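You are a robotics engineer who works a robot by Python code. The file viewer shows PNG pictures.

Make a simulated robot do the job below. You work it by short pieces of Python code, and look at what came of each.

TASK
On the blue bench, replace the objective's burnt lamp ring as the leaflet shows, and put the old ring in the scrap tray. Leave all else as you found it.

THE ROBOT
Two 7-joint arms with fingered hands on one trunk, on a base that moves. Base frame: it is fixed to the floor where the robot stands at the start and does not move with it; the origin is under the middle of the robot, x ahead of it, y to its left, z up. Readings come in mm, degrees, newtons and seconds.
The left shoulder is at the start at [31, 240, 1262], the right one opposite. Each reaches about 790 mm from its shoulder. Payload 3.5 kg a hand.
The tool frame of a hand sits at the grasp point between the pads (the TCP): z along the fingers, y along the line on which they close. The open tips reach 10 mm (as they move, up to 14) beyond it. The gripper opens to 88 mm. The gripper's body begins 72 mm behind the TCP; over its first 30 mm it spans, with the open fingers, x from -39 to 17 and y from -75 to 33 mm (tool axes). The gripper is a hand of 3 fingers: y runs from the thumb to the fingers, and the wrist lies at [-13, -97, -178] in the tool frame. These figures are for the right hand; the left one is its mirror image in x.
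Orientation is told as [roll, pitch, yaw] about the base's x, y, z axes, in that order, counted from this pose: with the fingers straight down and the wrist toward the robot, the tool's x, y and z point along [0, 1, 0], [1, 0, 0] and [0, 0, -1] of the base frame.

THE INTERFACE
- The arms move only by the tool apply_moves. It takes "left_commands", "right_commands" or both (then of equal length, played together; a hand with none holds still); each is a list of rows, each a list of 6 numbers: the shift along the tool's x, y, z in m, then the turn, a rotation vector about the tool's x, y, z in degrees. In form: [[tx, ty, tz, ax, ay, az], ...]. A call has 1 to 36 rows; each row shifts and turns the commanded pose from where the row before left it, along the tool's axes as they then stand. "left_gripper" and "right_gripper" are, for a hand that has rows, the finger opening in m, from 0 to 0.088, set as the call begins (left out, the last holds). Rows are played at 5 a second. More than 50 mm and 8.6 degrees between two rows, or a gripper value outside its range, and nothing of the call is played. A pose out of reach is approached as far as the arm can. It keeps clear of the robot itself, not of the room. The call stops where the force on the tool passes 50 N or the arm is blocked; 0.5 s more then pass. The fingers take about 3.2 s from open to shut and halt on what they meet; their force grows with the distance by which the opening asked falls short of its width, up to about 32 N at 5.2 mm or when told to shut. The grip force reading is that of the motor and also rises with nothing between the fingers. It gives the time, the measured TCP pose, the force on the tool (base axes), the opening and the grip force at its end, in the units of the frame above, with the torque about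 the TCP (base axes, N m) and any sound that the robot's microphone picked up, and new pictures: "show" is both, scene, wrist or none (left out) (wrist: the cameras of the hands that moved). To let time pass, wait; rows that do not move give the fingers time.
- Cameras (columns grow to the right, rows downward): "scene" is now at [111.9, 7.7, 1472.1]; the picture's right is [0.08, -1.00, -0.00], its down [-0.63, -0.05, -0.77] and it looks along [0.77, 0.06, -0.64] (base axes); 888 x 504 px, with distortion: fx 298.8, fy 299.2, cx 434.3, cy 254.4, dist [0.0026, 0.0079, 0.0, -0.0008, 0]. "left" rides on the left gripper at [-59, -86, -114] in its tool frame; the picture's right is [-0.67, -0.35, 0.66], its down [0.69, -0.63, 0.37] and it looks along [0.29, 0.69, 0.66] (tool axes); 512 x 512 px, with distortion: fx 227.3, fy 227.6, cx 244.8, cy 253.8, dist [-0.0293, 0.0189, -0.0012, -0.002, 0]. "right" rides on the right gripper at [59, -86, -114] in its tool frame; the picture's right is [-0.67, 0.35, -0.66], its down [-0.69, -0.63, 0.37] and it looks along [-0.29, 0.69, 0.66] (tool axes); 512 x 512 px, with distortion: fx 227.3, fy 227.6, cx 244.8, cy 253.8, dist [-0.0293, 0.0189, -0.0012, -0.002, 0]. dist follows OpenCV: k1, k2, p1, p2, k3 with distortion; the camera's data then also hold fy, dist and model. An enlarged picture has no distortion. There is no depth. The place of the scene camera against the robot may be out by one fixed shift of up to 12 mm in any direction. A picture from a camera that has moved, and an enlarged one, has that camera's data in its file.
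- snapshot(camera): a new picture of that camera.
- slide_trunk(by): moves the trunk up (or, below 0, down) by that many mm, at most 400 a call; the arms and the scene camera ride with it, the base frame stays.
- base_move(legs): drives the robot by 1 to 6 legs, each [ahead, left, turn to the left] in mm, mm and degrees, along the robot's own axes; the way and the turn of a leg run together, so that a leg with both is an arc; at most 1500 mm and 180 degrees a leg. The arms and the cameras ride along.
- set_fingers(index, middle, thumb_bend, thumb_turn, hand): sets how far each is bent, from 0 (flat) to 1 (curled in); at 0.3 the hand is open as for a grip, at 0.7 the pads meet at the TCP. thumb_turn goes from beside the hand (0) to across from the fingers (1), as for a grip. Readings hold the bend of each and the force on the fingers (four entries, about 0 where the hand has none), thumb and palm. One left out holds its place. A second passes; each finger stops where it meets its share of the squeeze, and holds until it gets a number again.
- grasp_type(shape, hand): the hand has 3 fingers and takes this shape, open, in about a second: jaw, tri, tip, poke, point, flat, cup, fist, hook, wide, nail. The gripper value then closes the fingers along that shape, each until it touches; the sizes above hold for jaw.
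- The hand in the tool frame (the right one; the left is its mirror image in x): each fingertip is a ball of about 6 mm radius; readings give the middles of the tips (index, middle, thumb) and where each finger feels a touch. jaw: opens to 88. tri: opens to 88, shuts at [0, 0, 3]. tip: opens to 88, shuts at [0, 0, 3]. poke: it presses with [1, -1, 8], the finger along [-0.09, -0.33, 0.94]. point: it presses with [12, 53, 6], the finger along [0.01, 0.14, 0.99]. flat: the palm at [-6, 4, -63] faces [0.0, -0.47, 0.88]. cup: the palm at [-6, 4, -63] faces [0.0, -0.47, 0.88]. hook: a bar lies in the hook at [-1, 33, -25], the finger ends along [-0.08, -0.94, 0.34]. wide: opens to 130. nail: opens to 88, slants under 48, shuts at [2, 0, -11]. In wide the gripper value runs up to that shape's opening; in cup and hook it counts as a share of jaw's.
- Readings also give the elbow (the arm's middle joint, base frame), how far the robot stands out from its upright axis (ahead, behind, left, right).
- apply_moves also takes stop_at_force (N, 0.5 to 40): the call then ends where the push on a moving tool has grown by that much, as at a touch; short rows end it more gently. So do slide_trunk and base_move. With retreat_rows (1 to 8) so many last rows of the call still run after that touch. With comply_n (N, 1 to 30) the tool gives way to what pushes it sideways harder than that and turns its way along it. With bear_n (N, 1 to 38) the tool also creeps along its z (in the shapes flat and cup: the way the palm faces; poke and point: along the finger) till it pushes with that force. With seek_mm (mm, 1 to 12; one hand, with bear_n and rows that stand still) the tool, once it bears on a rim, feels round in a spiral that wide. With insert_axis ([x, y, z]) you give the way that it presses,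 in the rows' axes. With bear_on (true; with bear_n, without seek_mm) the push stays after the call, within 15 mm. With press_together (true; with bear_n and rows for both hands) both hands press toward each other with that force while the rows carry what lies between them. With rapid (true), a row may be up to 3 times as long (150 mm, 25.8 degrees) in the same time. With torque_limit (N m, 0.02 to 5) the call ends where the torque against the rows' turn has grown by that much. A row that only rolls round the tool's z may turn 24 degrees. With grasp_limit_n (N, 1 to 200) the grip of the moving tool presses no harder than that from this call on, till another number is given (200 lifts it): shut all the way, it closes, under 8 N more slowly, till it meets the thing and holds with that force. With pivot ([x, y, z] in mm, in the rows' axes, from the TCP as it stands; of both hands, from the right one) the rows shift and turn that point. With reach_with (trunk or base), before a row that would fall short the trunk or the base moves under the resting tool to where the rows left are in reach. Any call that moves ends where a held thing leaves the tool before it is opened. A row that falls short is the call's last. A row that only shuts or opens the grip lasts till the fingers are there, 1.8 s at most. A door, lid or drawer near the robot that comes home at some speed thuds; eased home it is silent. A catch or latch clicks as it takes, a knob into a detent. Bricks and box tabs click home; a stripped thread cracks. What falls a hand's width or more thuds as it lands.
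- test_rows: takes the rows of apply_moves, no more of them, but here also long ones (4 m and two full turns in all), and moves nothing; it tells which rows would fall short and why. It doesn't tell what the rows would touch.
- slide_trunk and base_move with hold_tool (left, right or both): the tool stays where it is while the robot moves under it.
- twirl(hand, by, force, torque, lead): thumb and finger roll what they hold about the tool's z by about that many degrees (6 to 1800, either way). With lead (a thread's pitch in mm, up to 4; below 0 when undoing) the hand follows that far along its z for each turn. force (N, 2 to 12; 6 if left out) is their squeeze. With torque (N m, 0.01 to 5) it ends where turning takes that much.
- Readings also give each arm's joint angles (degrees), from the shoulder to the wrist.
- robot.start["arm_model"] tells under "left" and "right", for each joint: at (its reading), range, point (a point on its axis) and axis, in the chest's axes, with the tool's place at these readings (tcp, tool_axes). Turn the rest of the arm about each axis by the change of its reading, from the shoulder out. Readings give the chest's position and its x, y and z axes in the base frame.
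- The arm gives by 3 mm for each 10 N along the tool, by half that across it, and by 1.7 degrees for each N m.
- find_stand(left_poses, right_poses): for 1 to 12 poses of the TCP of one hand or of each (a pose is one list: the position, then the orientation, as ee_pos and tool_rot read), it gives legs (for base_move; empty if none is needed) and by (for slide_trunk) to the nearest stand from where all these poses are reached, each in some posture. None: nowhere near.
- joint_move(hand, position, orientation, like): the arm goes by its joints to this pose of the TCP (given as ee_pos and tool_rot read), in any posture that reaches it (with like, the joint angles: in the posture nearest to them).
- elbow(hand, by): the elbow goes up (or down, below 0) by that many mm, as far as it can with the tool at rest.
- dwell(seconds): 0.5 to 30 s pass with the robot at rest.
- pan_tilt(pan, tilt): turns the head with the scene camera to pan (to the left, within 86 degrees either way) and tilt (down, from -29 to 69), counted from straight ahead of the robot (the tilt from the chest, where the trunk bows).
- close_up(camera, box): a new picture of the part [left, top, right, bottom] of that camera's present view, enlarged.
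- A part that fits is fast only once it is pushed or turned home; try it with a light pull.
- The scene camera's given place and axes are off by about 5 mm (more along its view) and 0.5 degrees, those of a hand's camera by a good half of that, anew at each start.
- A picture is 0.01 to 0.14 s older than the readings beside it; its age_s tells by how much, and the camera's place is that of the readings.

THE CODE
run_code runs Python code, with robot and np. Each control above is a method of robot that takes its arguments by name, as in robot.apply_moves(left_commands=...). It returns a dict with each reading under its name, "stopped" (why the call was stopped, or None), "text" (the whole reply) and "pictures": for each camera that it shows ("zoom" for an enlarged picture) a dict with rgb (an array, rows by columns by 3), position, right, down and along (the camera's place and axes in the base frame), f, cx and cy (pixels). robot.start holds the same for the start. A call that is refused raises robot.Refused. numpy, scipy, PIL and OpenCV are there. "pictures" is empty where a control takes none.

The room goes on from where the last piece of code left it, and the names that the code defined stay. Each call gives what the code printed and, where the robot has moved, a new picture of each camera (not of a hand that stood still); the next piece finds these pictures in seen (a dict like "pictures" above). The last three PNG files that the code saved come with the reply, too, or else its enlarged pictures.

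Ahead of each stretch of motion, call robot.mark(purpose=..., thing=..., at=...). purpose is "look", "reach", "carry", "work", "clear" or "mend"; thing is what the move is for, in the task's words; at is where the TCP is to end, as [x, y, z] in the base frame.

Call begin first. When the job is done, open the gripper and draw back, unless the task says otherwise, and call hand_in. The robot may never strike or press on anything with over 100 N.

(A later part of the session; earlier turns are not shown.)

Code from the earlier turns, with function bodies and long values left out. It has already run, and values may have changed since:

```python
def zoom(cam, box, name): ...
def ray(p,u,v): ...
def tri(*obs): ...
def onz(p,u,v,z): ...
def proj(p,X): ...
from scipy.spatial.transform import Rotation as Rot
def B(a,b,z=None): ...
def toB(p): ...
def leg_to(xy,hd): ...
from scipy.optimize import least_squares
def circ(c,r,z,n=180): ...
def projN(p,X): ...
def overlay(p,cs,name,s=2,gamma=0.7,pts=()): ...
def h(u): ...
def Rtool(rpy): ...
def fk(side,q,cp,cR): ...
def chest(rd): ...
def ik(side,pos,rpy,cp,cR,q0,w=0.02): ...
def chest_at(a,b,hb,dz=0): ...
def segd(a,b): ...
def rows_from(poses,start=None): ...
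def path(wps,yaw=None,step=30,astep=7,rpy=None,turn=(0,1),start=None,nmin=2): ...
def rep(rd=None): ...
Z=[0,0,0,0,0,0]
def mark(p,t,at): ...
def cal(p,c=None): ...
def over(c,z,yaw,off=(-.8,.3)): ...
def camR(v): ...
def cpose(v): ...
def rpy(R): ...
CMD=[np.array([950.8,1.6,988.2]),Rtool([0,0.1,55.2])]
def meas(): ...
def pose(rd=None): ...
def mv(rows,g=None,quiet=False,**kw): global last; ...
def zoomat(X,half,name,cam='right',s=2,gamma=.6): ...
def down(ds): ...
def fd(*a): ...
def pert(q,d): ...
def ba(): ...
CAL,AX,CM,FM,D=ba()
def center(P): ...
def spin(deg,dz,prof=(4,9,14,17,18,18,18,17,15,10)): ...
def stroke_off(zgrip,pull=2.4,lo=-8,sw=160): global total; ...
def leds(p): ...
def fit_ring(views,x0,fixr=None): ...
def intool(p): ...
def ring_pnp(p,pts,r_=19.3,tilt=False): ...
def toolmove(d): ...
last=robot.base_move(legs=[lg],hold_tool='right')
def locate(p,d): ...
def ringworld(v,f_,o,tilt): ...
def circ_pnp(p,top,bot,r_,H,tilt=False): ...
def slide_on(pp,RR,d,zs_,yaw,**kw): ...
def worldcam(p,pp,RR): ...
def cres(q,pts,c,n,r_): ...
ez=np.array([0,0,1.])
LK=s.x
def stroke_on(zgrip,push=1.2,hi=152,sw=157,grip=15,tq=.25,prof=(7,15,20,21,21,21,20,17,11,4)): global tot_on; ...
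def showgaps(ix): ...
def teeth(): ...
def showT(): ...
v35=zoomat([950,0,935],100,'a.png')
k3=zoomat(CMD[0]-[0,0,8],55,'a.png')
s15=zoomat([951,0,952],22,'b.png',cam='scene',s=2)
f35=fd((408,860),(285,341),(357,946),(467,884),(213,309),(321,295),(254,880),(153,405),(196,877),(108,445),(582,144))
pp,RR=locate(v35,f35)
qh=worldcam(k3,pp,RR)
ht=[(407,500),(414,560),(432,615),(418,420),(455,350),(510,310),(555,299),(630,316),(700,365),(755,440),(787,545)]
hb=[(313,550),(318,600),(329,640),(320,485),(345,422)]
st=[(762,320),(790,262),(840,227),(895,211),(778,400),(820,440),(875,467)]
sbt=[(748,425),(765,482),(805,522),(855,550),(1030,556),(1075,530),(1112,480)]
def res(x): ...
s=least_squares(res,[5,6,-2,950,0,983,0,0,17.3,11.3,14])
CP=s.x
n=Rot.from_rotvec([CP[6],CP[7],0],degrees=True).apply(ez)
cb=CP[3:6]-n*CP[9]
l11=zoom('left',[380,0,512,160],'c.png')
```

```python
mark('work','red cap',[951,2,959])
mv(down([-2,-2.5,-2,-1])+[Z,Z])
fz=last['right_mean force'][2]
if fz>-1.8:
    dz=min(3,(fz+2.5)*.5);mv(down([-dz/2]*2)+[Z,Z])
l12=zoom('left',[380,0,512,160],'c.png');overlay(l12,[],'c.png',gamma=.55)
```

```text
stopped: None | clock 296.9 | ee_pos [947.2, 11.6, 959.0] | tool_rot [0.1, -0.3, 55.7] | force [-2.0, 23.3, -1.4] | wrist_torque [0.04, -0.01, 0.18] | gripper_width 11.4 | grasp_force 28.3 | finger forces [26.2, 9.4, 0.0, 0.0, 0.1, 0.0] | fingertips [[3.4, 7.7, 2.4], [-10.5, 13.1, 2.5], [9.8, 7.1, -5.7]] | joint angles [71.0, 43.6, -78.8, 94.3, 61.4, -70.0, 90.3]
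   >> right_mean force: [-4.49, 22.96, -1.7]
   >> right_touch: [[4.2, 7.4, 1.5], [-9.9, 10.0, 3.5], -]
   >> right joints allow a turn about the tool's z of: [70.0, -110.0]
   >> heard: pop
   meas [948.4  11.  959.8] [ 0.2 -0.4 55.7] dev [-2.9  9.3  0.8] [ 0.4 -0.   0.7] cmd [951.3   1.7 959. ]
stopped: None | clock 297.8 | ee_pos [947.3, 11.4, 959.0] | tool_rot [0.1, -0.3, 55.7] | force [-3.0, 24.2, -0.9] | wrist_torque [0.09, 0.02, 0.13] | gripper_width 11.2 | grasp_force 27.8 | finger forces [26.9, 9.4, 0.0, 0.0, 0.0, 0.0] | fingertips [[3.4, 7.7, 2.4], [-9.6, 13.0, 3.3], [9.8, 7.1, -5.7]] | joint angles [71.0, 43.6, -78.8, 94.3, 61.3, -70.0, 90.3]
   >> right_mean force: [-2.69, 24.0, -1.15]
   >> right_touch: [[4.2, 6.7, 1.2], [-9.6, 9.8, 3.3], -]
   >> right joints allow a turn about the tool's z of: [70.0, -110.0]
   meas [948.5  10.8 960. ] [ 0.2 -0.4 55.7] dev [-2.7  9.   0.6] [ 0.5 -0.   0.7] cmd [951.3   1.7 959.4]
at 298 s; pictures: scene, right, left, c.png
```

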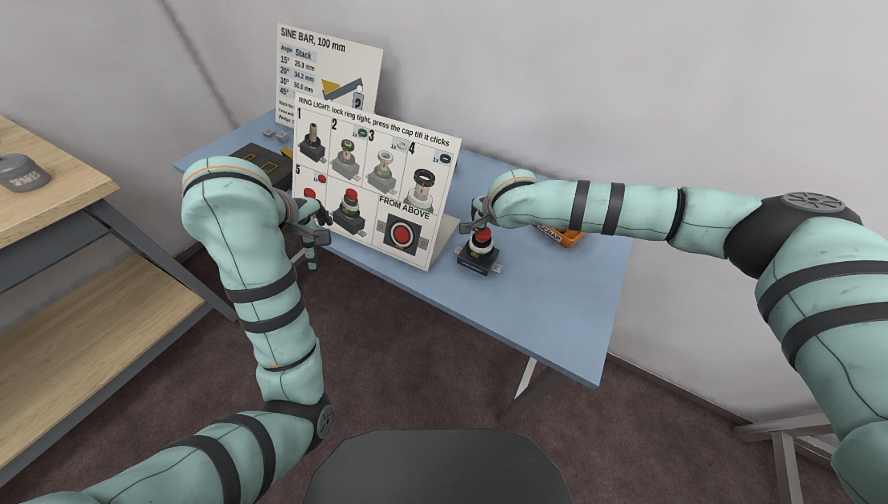

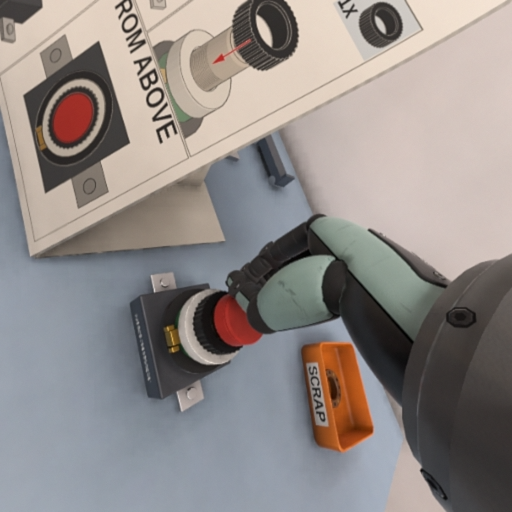

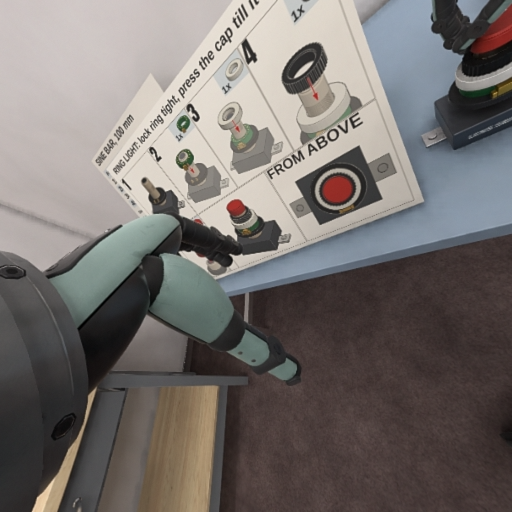

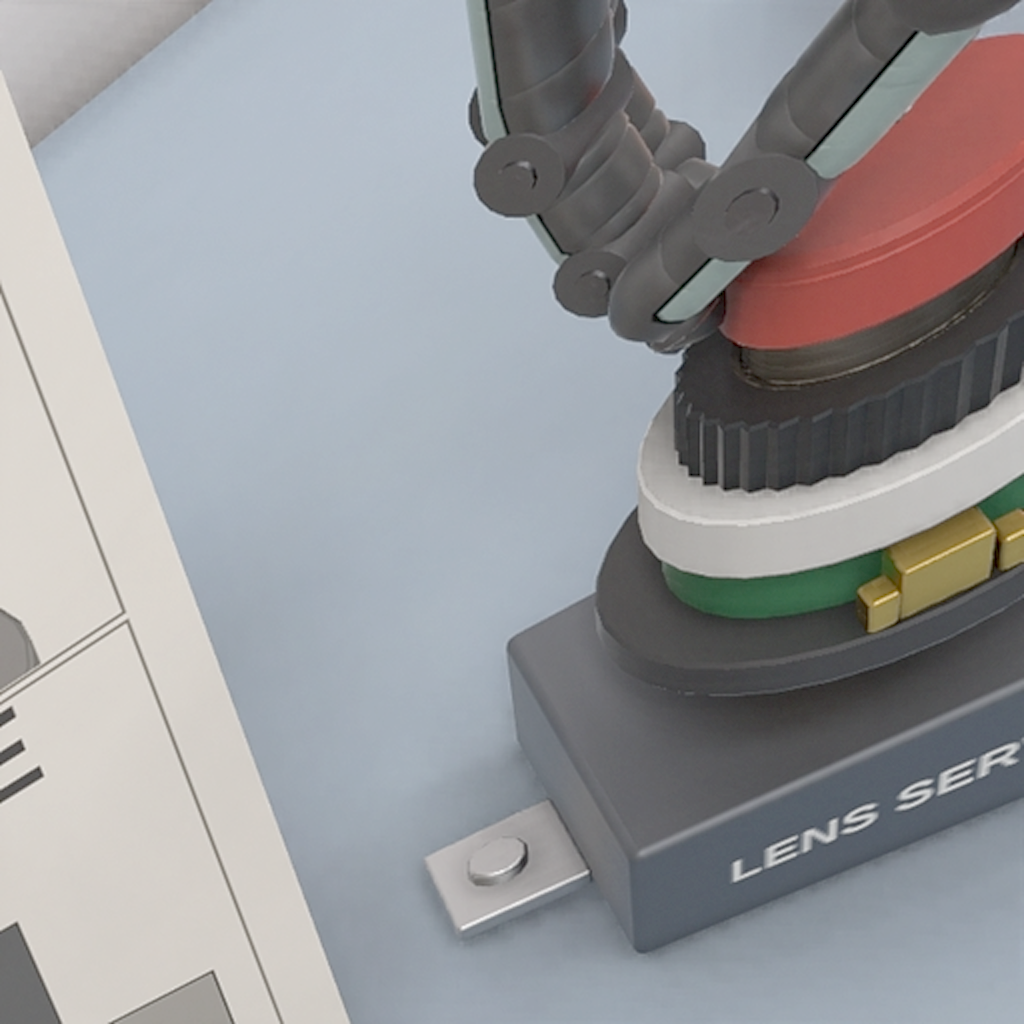

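```python
mark('mend','red cap',[951,0,985])
mv(path([[949,20,960],[948,28,962],[948,24,986]],yaw=55,step=9))
mv(path([[951.3,.3,987]],yaw=55,step=5),g=50)
v37=zoomat([950,0,935],100,'a.png')
l13=zoom('left',[380,0,512,160],'c.png');overlay(l13,[],'c.png',gamma=.55)
```

```text
stopped: stopped in row 3 (right hand): the held thing left the tool; the commanded pose is now the measured one | clock 299.2 | ee_pos [949.5, 18.4, 959.0] | tool_rot [0.0, -0.1, 55.3] | force [1.7, 6.5, 0.6] | wrist_torque [0.06, -0.04, 0.03] | gripper_width 5.1 | grasp_force 2.8 | finger forces [0.1, 4.0, 0.0, 0.0, 0.0, 0.0] | fingertips [[2.5, 4.2, 3.5], [-9.7, 7.6, 3.3], [8.9, 3.9, -4.2]] | joint angles [71.6, 41.7, -78.7, 91.4, 62.2, -70.1, 89.3]
   >> right_touch: [-, [-9.3, 4.2, 2.9], -]
   >> right joints allow a turn about the tool's z of: [80.0, -110.0]
   >> stopped in row 3 (right hand): the held thing left the tool; the commanded pose is now the measured one
   meas [949.9  16.5 959.4] [-0.  -0.2 55.4] dev [  1.9  -7.5 -26.6] [ 0.1 -0.1  0.4] cmd [949.9  16.5 959.4]
stopped: None | clock 302.0 | ee_pos [951.3, -1.9, 985.6] | tool_rot [0.0, -0.1, 55.2] | force [0.8, 0.1, -0.2] | wrist_torque [0.0, -0.02, -0.01] | gripper_width 49.7 | grasp_force 0.1 | finger forces [0.0, 0.0, 0.0, 0.1, 0.0, 0.1] | fingertips [[5.0, 30.6, 2.9], [-8.6, 30.4, 3.8], [0.0, -30.9, 2.4]] | joint angles [72.9, 46.5, -77.6, 97.8, 65.4, -73.3, 90.7]
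   >> right joints allow a turn about the tool's z of: [70.0, -120.0]
   meas [951.7  -2.8 986.3] [ 0.1 -0.2 55.2] dev [ 0.4 -3.1 -0.7] [ 0.2 -0.   0.2] cmd [951.5  -0.8 986.8]
at 302 s; pictures: scene, right, left, a.png, c.png
```

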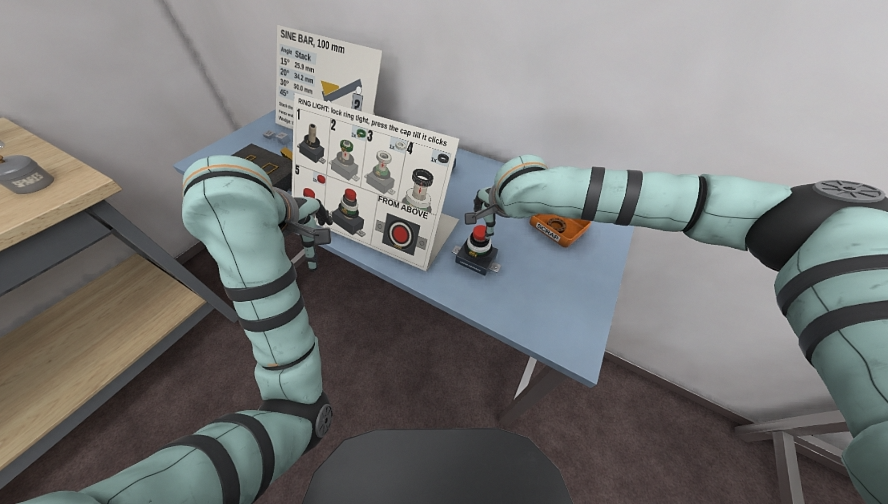

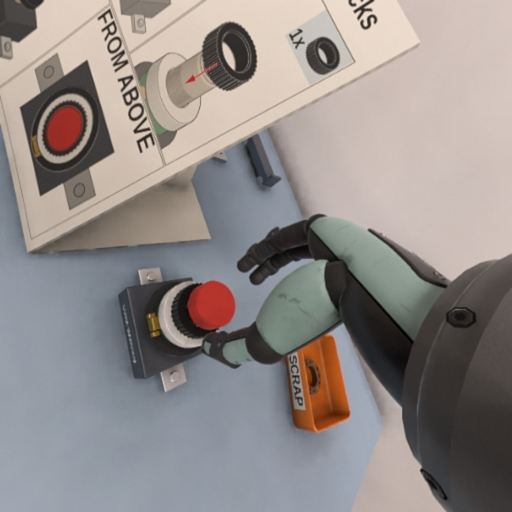

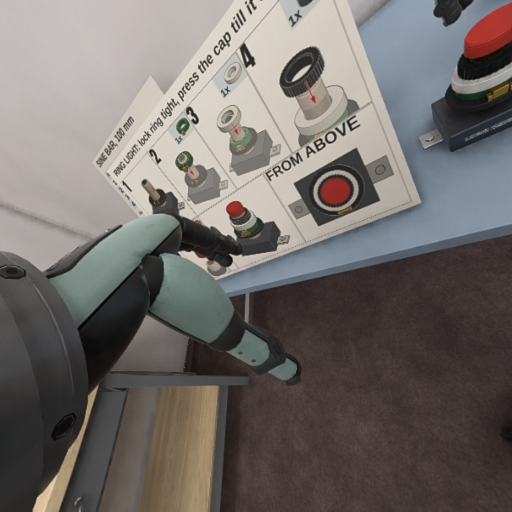

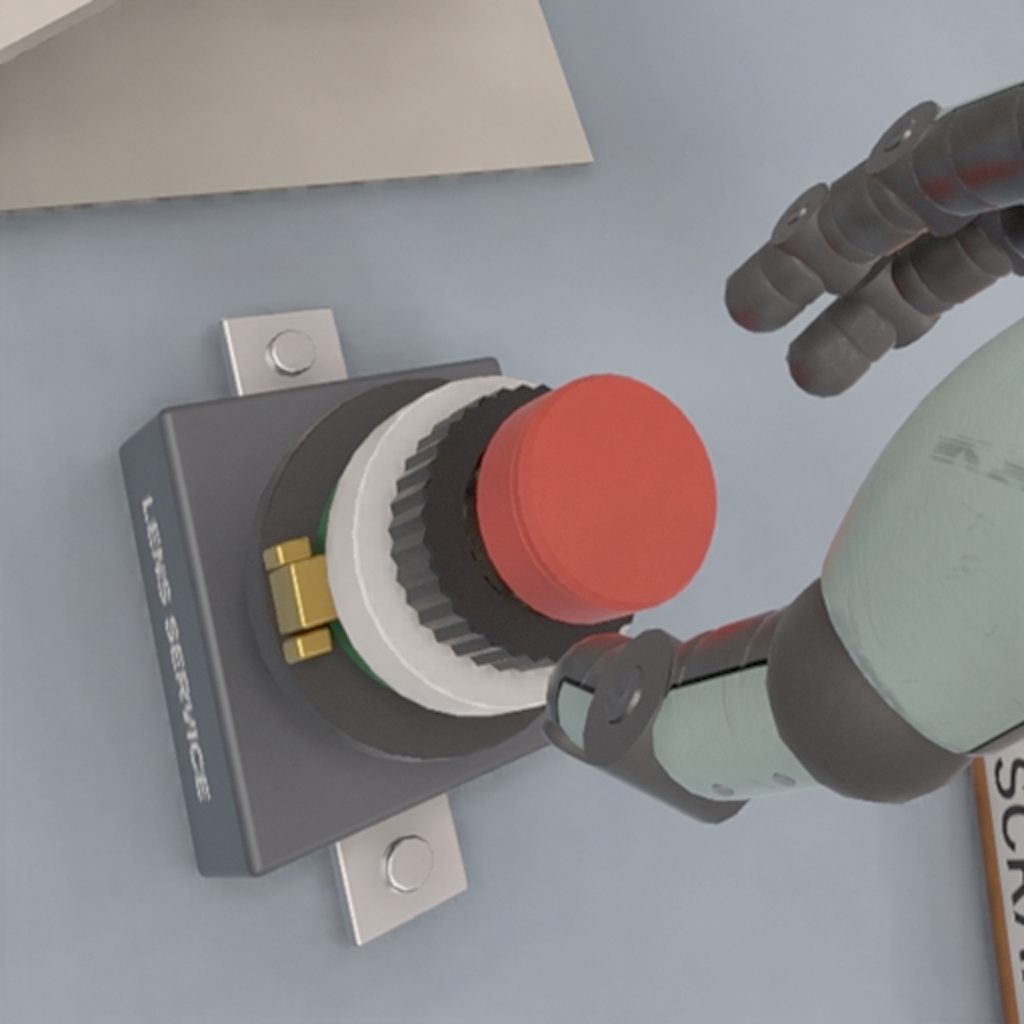

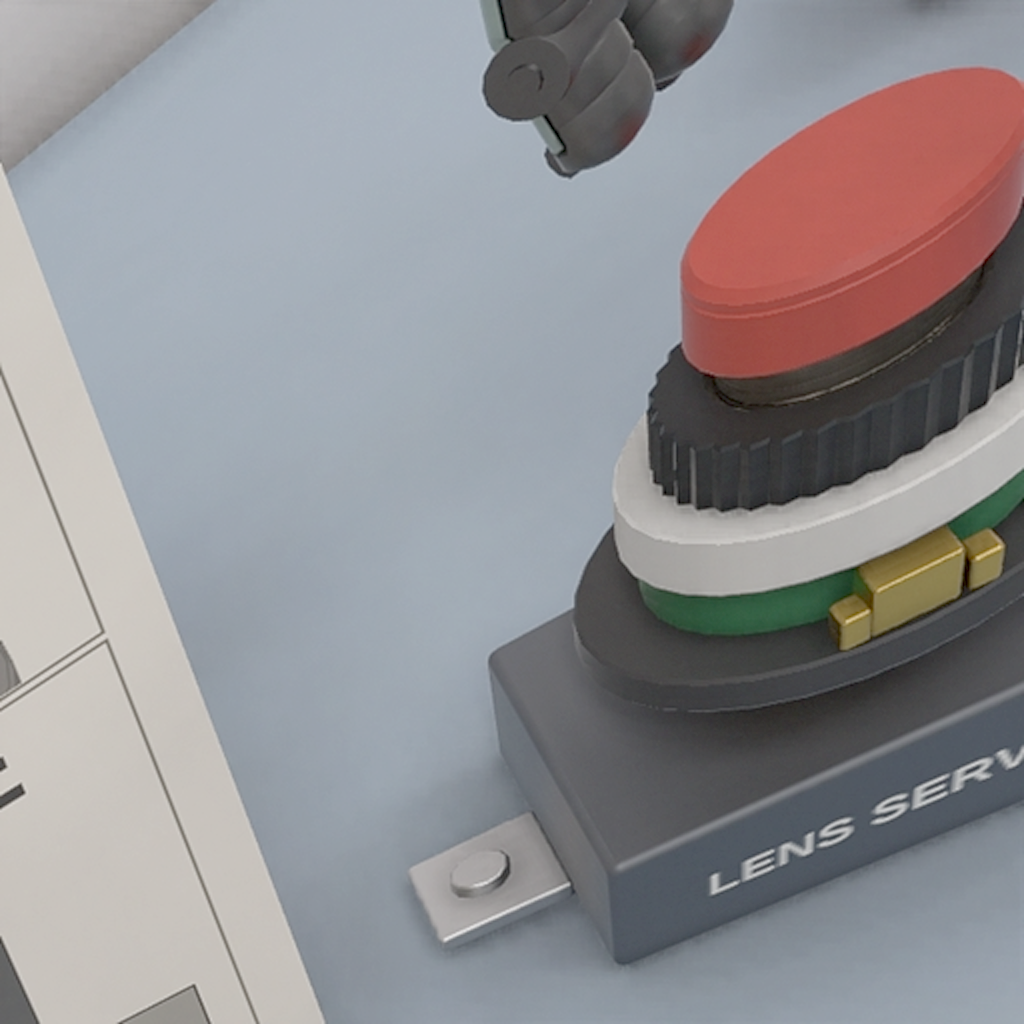

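```python
f37=fd((410,864),(293,351),(358,945),(468,885),(223,319),(331,307),(259,877),(162,411),(201,875),(119,451),(593,162))
pp,RR=locate(v37,f37);print(pp,rpy(RR));CMD[:]=[pp,RR]
t=over(AX,963.2,55,off=(.7,-.6));mark('mend','red cap',t)
mv(path([t+[0,0,12],t],yaw=55,step=8),g=45)
mv([Z],g=0,grasp_limit_n=21)
print(center(last['right_touch']))
mark('mend','red cap',t+[0,0,14])
mv(down([-2,-4,-5,-3]))
v38=zoomat([950,0,935],100,'a.png')
l14=zoom('left',[425,0,512,110],'c.png')
s16=zoomat([951,0,952],22,'b.png',cam='scene',s=1)
```

```text
[951.6  -2.7 985.8] [ 0.  -0.2 55.2]
stopped: None | clock 303.3 | ee_pos [951.6, 0.2, 963.1] | tool_rot [0.0, 0.0, 54.7] | force [-0.9, 0.2, 0.2] | wrist_torque [-0.01, 0.04, -0.01] | gripper_width 43.8 | grasp_force 0.0 | finger forces [0.1, 0.1, 0.0, 0.0, 0.0, 0.1] | fingertips [[4.8, 27.9, 3.0], [-8.7, 28.3, 2.8], [0.2, -29.8, 2.0]] | joint angles [70.8, 44.4, -78.2, 95.2, 62.3, -71.6, 90.8]
   >> right joints allow a turn about the tool's z of: [70.0, -120.0]
   meas [951.8  -0.1 962.4] [ 0.1 -0.1 54.7] dev [ 0.3 -0.5 -0.8] [ 0.1 -0.  -0.3] cmd [951.6   0.2 962.9]
stopped: None | clock 304.8 | ee_pos [951.7, 0.1, 963.2] | tool_rot [0.0, 0.0, 54.7] | force [-0.3, -1.0, 0.4] | wrist_torque [0.0, 0.01, -0.02] | gripper_width 28.2 | grasp_force 16.1 | finger forces [9.4, 4.2, 0.0, 0.1, 13.3, 0.1] | fingertips [[5.1, 20.1, 3.5], [-10.2, 18.8, 2.9], [-0.1, -21.1, 1.6]] | joint angles [70.8, 44.5, -78.2, 95.2, 62.3, -71.6, 90.9]
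   >> right_mean force: [-0.09, -0.11, 0.06]
   >> right_touch: [[3.7, 16.3, 3.1], [-7.6, 15.7, 1.6], [1.3, -17.0, 2.0]]
   >> right joints allow a turn about the tool's z of: [70.0, -120.0]
   meas [951.9  -0.3 962.5] [ 0.1 -0.1 54.7] dev [ 0.4 -0.5 -0.4] [ 0.1 -0.  -0.2] cmd [951.7   0.  962.8]
(array([-1.1, -0.1]), np.float64(17.1))
stopped: None | clock 306.1 | ee_pos [951.9, 1.0, 977.7] | tool_rot [0.0, 0.0, 54.7] | force [-0.4, 0.5, 0.5] | wrist_torque [0.04, 0.0, -0.03] | gripper_width 26.1 | grasp_force 21.4 | finger forces [13.9, 6.0, 0.0, 0.1, 20.0, 0.0] | fingertips [[6.3, 19.5, 2.9], [-10.2, 18.8, 2.9], [0.4, -19.6, 2.4]] | joint angles [72.0, 45.3, -77.5, 96.3, 64.4, -72.9, 90.8]
   >> right_touch: [[4.9, 17.2, 2.1], [-8.6, 14.5, 2.8], [1.1, -17.6, 1.7]]
   >> right joints allow a turn about the tool's z of: [70.0, -120.0]
   meas [950.9   0.2 977.9] [ 0.1 -0.3 54.8] dev [-0.8  0.3  1.1] [ 0.2 -0.  -0. ] cmd [951.4   0.1 977.2]
at 306 s; pictures: scene, right, a.png, c.png, b.png
```

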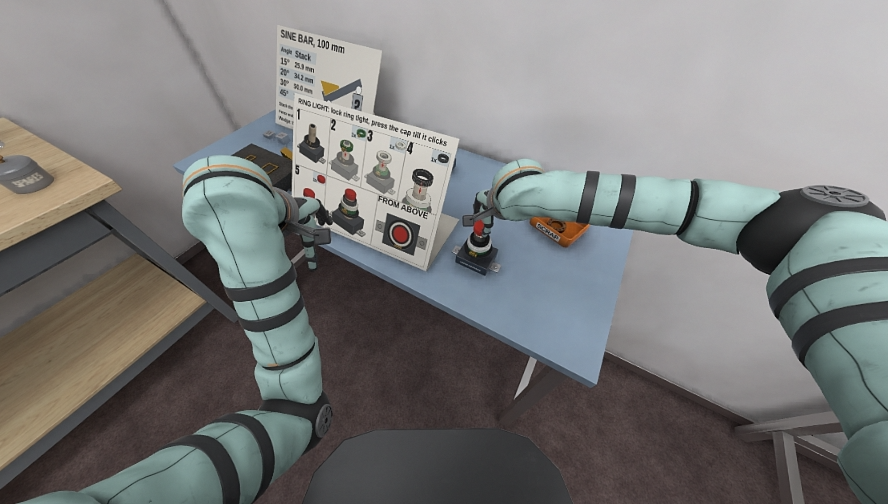

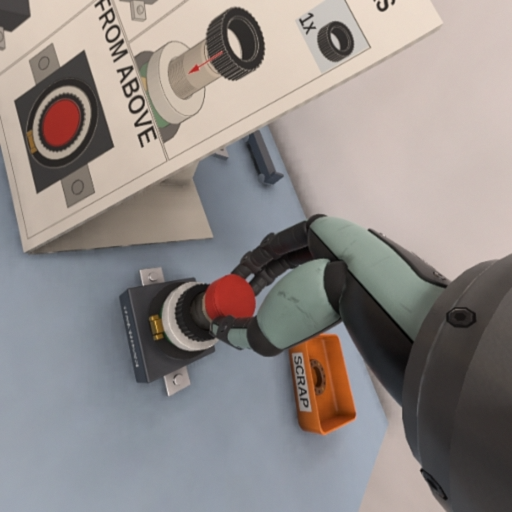

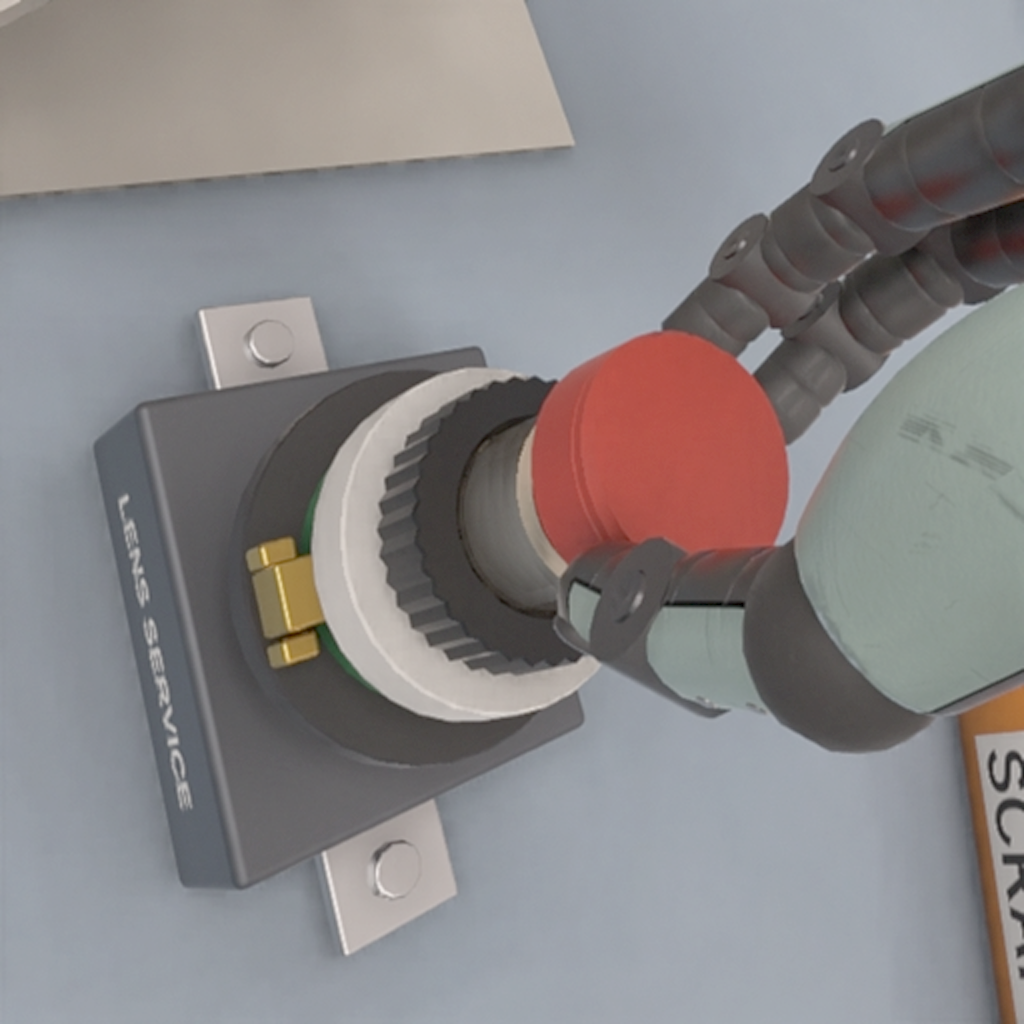

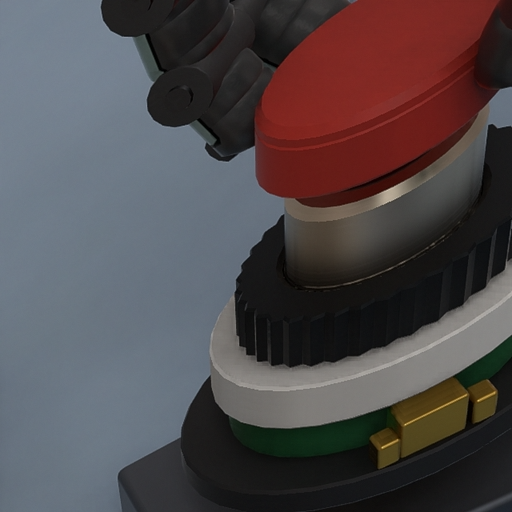

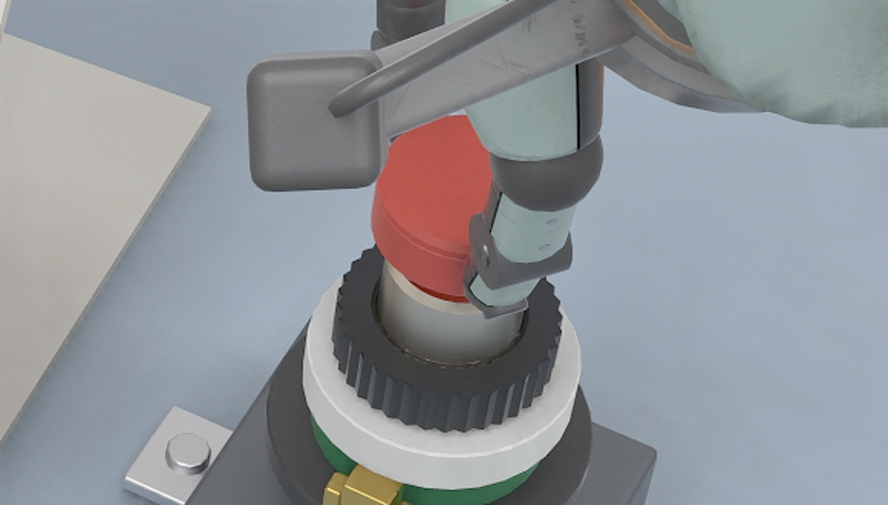

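```python
mark('mend','red cap',[951.5,.2,960])
mv(down([2,3,3,3,2.5,2,1.5,1.5,1.5,1.5,1]),stop_at_force=18)
l15=zoom('left',[380,0,512,160],'c.png');overlay(l15,[],'c.png',gamma=.55)
v39=zoomat([950,0,925],100,'a.png')
```

```text
stopped: None | clock 308.8 | ee_pos [951.0, 0.1, 960.0] | tool_rot [0.0, -0.4, 54.7] | force [1.2, -2.1, 9.9] | wrist_torque [-0.02, -0.01, 0.01] | gripper_width 26.3 | grasp_force 21.2 | finger forces [13.4, 6.8, 0.0, 0.1, 21.5, 0.0] | fingertips [[6.3, 19.5, 2.9], [-9.9, 17.5, 2.1], [0.2, -21.3, 2.5]] | joint angles [70.1, 44.0, -77.9, 94.7, 61.4, -71.3, 90.6]
   >> right_touch: [[5.7, 15.7, 1.9], [-9.4, 14.9, 2.8], [-0.3, -16.7, 1.5]]
   >> right joints allow a turn about the tool's z of: [70.0, -110.0]
   >> heard: snap
   meas [951.5   0.9 961.1] [ 0.1 -0.5 54.8] dev [0.  0.8 6.4] [ 0.3 -0.2 -0.1] cmd [951.5   0.1 954.7]
at 309 s; pictures: scene, right, c.png, a.png
```

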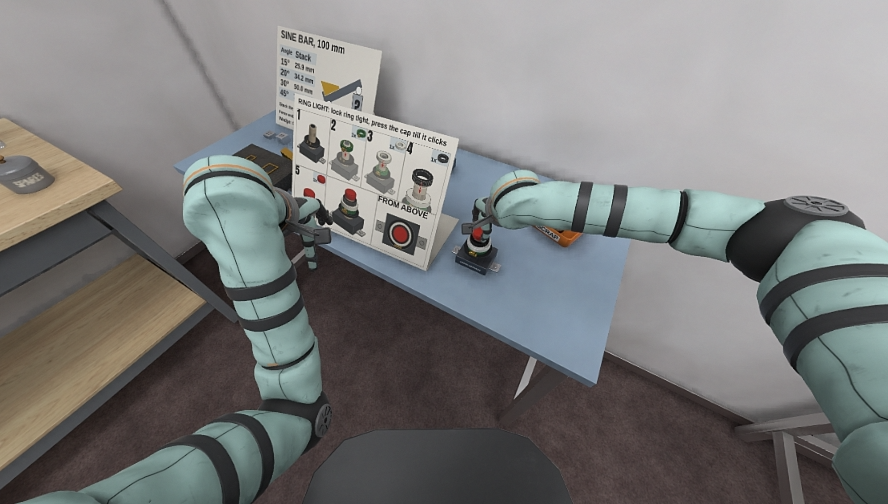

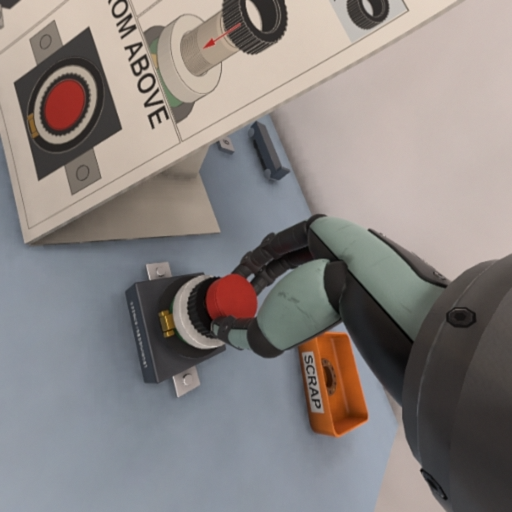

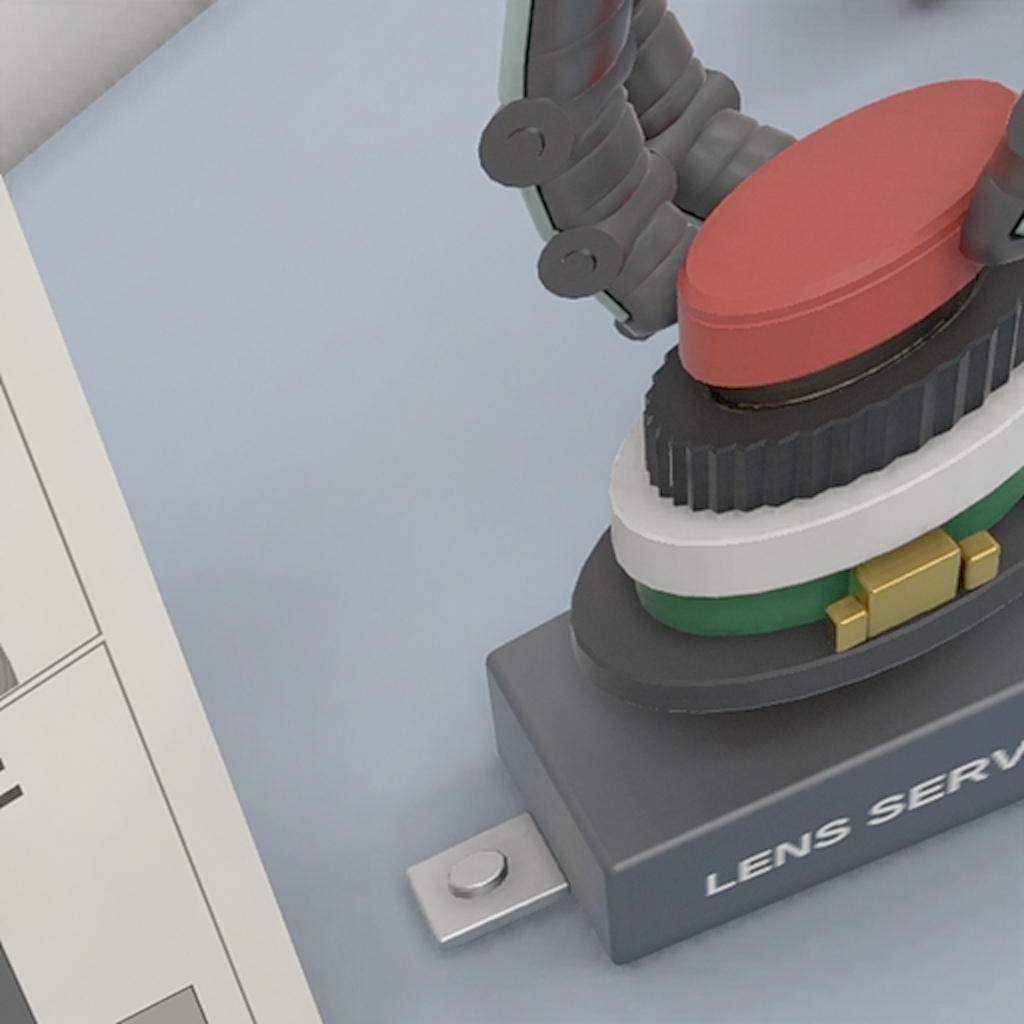

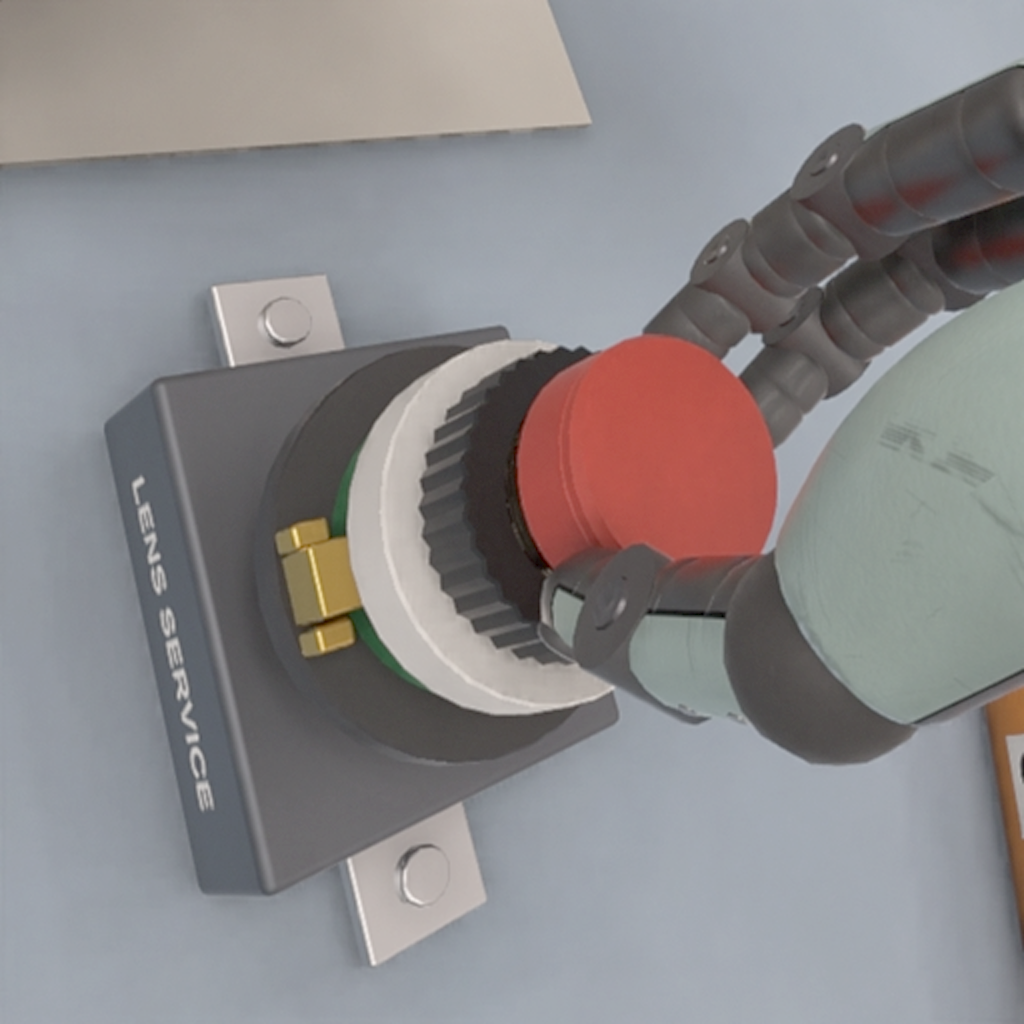

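```python
mark('work','red cap',[951.5,.2,962])
mv(down([-1.5,-2,-2,-1])+[Z,Z])
fz=last['right_mean force'][2]
if fz>-1.8 and 'heard' not in last['text']:
    dz=min(2.5,(fz+2.6)*.55);mv(down([-dz/2]*2)+[Z,Z])
l16=zoom('left',[380,0,512,160],'c.png');overlay(l16,[],'c.png',gamma=.55)
```

```text
stopped: None | clock 310.1 | ee_pos [951.1, 0.0, 961.2] | tool_rot [0.0, -0.1, 54.6] | force [0.9, -0.9, -0.7] | wrist_torque [0.02, -0.01, -0.02] | gripper_width 25.9 | grasp_force 20.5 | finger forces [13.3, 6.3, 0.1, 0.1, 20.8, 0.1] | fingertips [[6.3, 19.5, 2.9], [-9.9, 17.0, 3.2], [0.2, -21.3, 2.5]] | joint angles [70.3, 44.2, -77.8, 95.0, 61.9, -71.7, 90.7]
   >> right_mean force: [0.42, -1.82, -0.01]
   >> right_touch: [[4.8, 16.4, 2.9], [-8.9, 14.5, 3.0], [-0.1, -17.1, 2.0]]
   >> right joints allow a turn about the tool's z of: [70.0, -120.0]
   meas [952.1  -0.4 960.9] [-0.  -0.2 54.7] dev [ 0.7 -0.5 -0.3] [-0.  -0.1 -0.1] cmd [951.7  -0.  961.1]
stopped: None | clock 311.0 | ee_pos [951.1, 0.0, 961.6] | tool_rot [0.0, -0.1, 54.6] | force [0.9, -1.1, -3.6] | wrist_torque [-0.03, -0.01, -0.02] | gripper_width 25.1 | grasp_force 21.1 | finger forces [13.5, 6.1, 0.0, 0.0, 20.7, 0.0] | fingertips [[6.3, 19.5, 2.9], [-9.9, 17.0, 3.2], [0.2, -21.3, 2.5]] | joint angles [70.3, 44.2, -77.8, 95.1, 62.0, -71.8, 90.8]
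   >> right_mean force: [0.67, -1.75, -3.44]
   >> right_touch: [[5.5, 16.3, 2.7], [-8.6, 15.4, 3.3], [0.3, -16.9, 1.3]]
   >> right joints allow a turn about the tool's z of: [70.0, -120.0]
   meas [952.2  -0.3 961.2] [-0.  -0.1 54.7] dev [ 0.5 -0.3 -1.3] [-0.1 -0.  -0.1] cmd [951.7  -0.1 962.5]
at 311 s; pictures: scene, c.png
```

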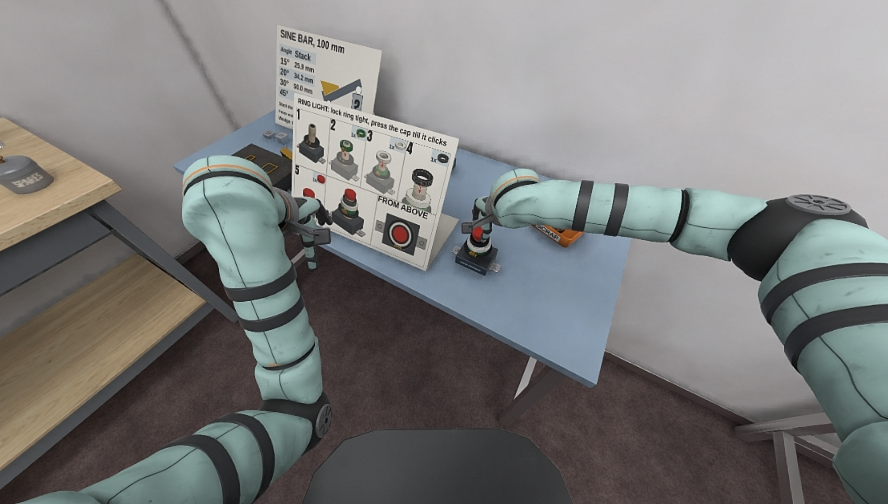

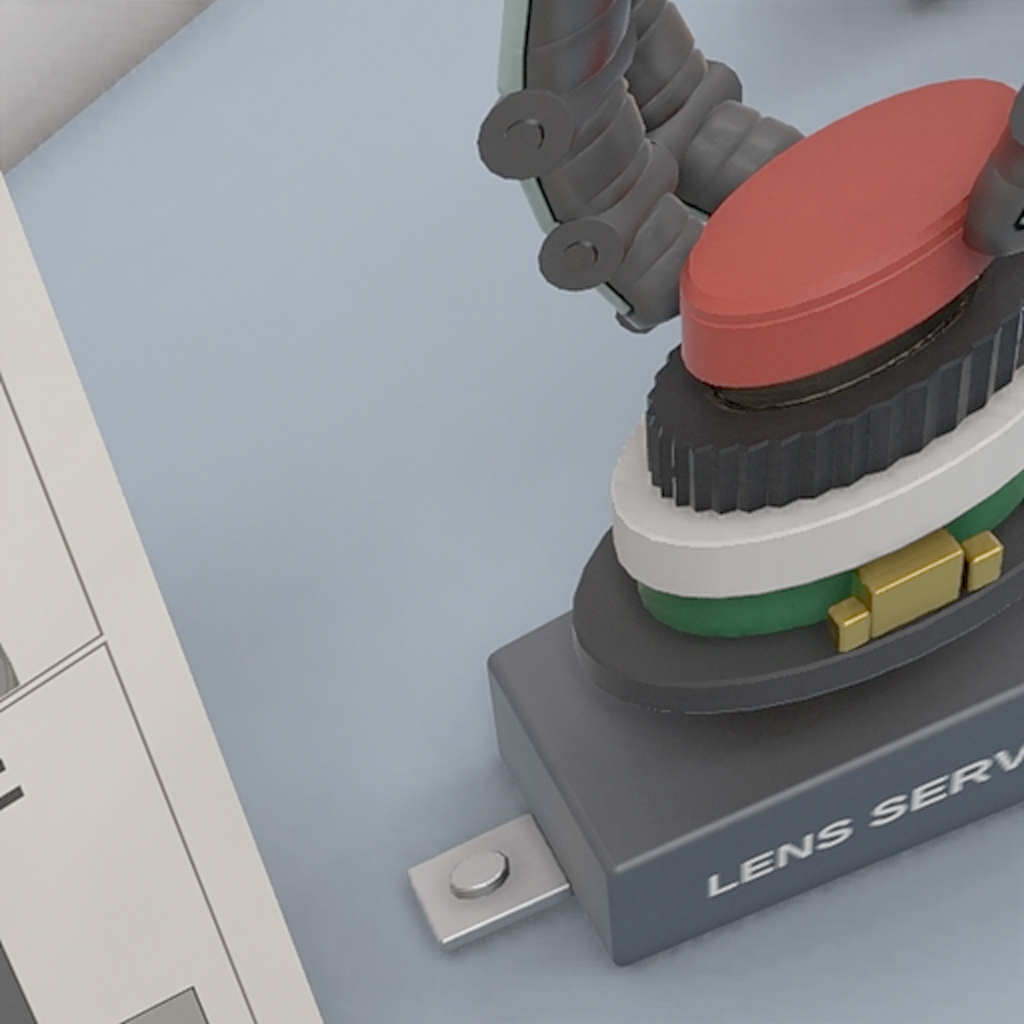

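```python
mark('clear','red cap',[935,-150,1060])
mv(down([1.4])+[Z,Z,Z],g=50,quiet=True);print([l for l in last['text'].split('\n') if 'heard' in l],last['stopped'],last['right_gripper_width'],last['right_finger forces'])
assert last['right_gripper_width']>38
mv(path([[951.5,0,1005],[948,-30,1050],[935,-150,1060]],yaw=50,step=32,turn=(.3,1)),g=88)
fa=zoomat([950,0,925],55,'a.png')
fb=zoom('scene',[270,90,640,310],'b.png')
l17=zoom('left',[380,0,512,160],'c.png');overlay(l17,[],'c.png',gamma=.55)
```

```text
[] None 48.3 [0.0, 0.1, 0.1, 0.0, 0.1, 0.1]
stopped: None | clock 314.6 | ee_pos [935.5, -149.7, 1060.5] | tool_rot [-0.1, 0.4, 50.3] | force [-0.2, 0.2, -0.7] | wrist_torque [0.0, 0.0, 0.01] | gripper_width 87.0 | grasp_force 0.1 | finger forces [0.1, 0.0, 0.0, 0.0, 0.0, 0.0] | fingertips [[4.6, 48.1, 3.3], [-9.6, 49.5, 3.3], [-0.1, -50.8, 0.2]] | joint angles [73.9, 74.0, -74.8, 133.1, 74.5, -84.5, 105.7]
   >> right joints allow a turn about the tool's z of: [50.0, -140.0]
   meas [ 935.7 -150.2 1060.9] [-0.2  0.3 50.3] dev [ 0.7 -0.2  0.9] [-0.3  0.   0.3] cmd [ 935.2 -150.1 1060.3]
at 315 s; pictures: scene, right, a.png, b.png, c.png
```

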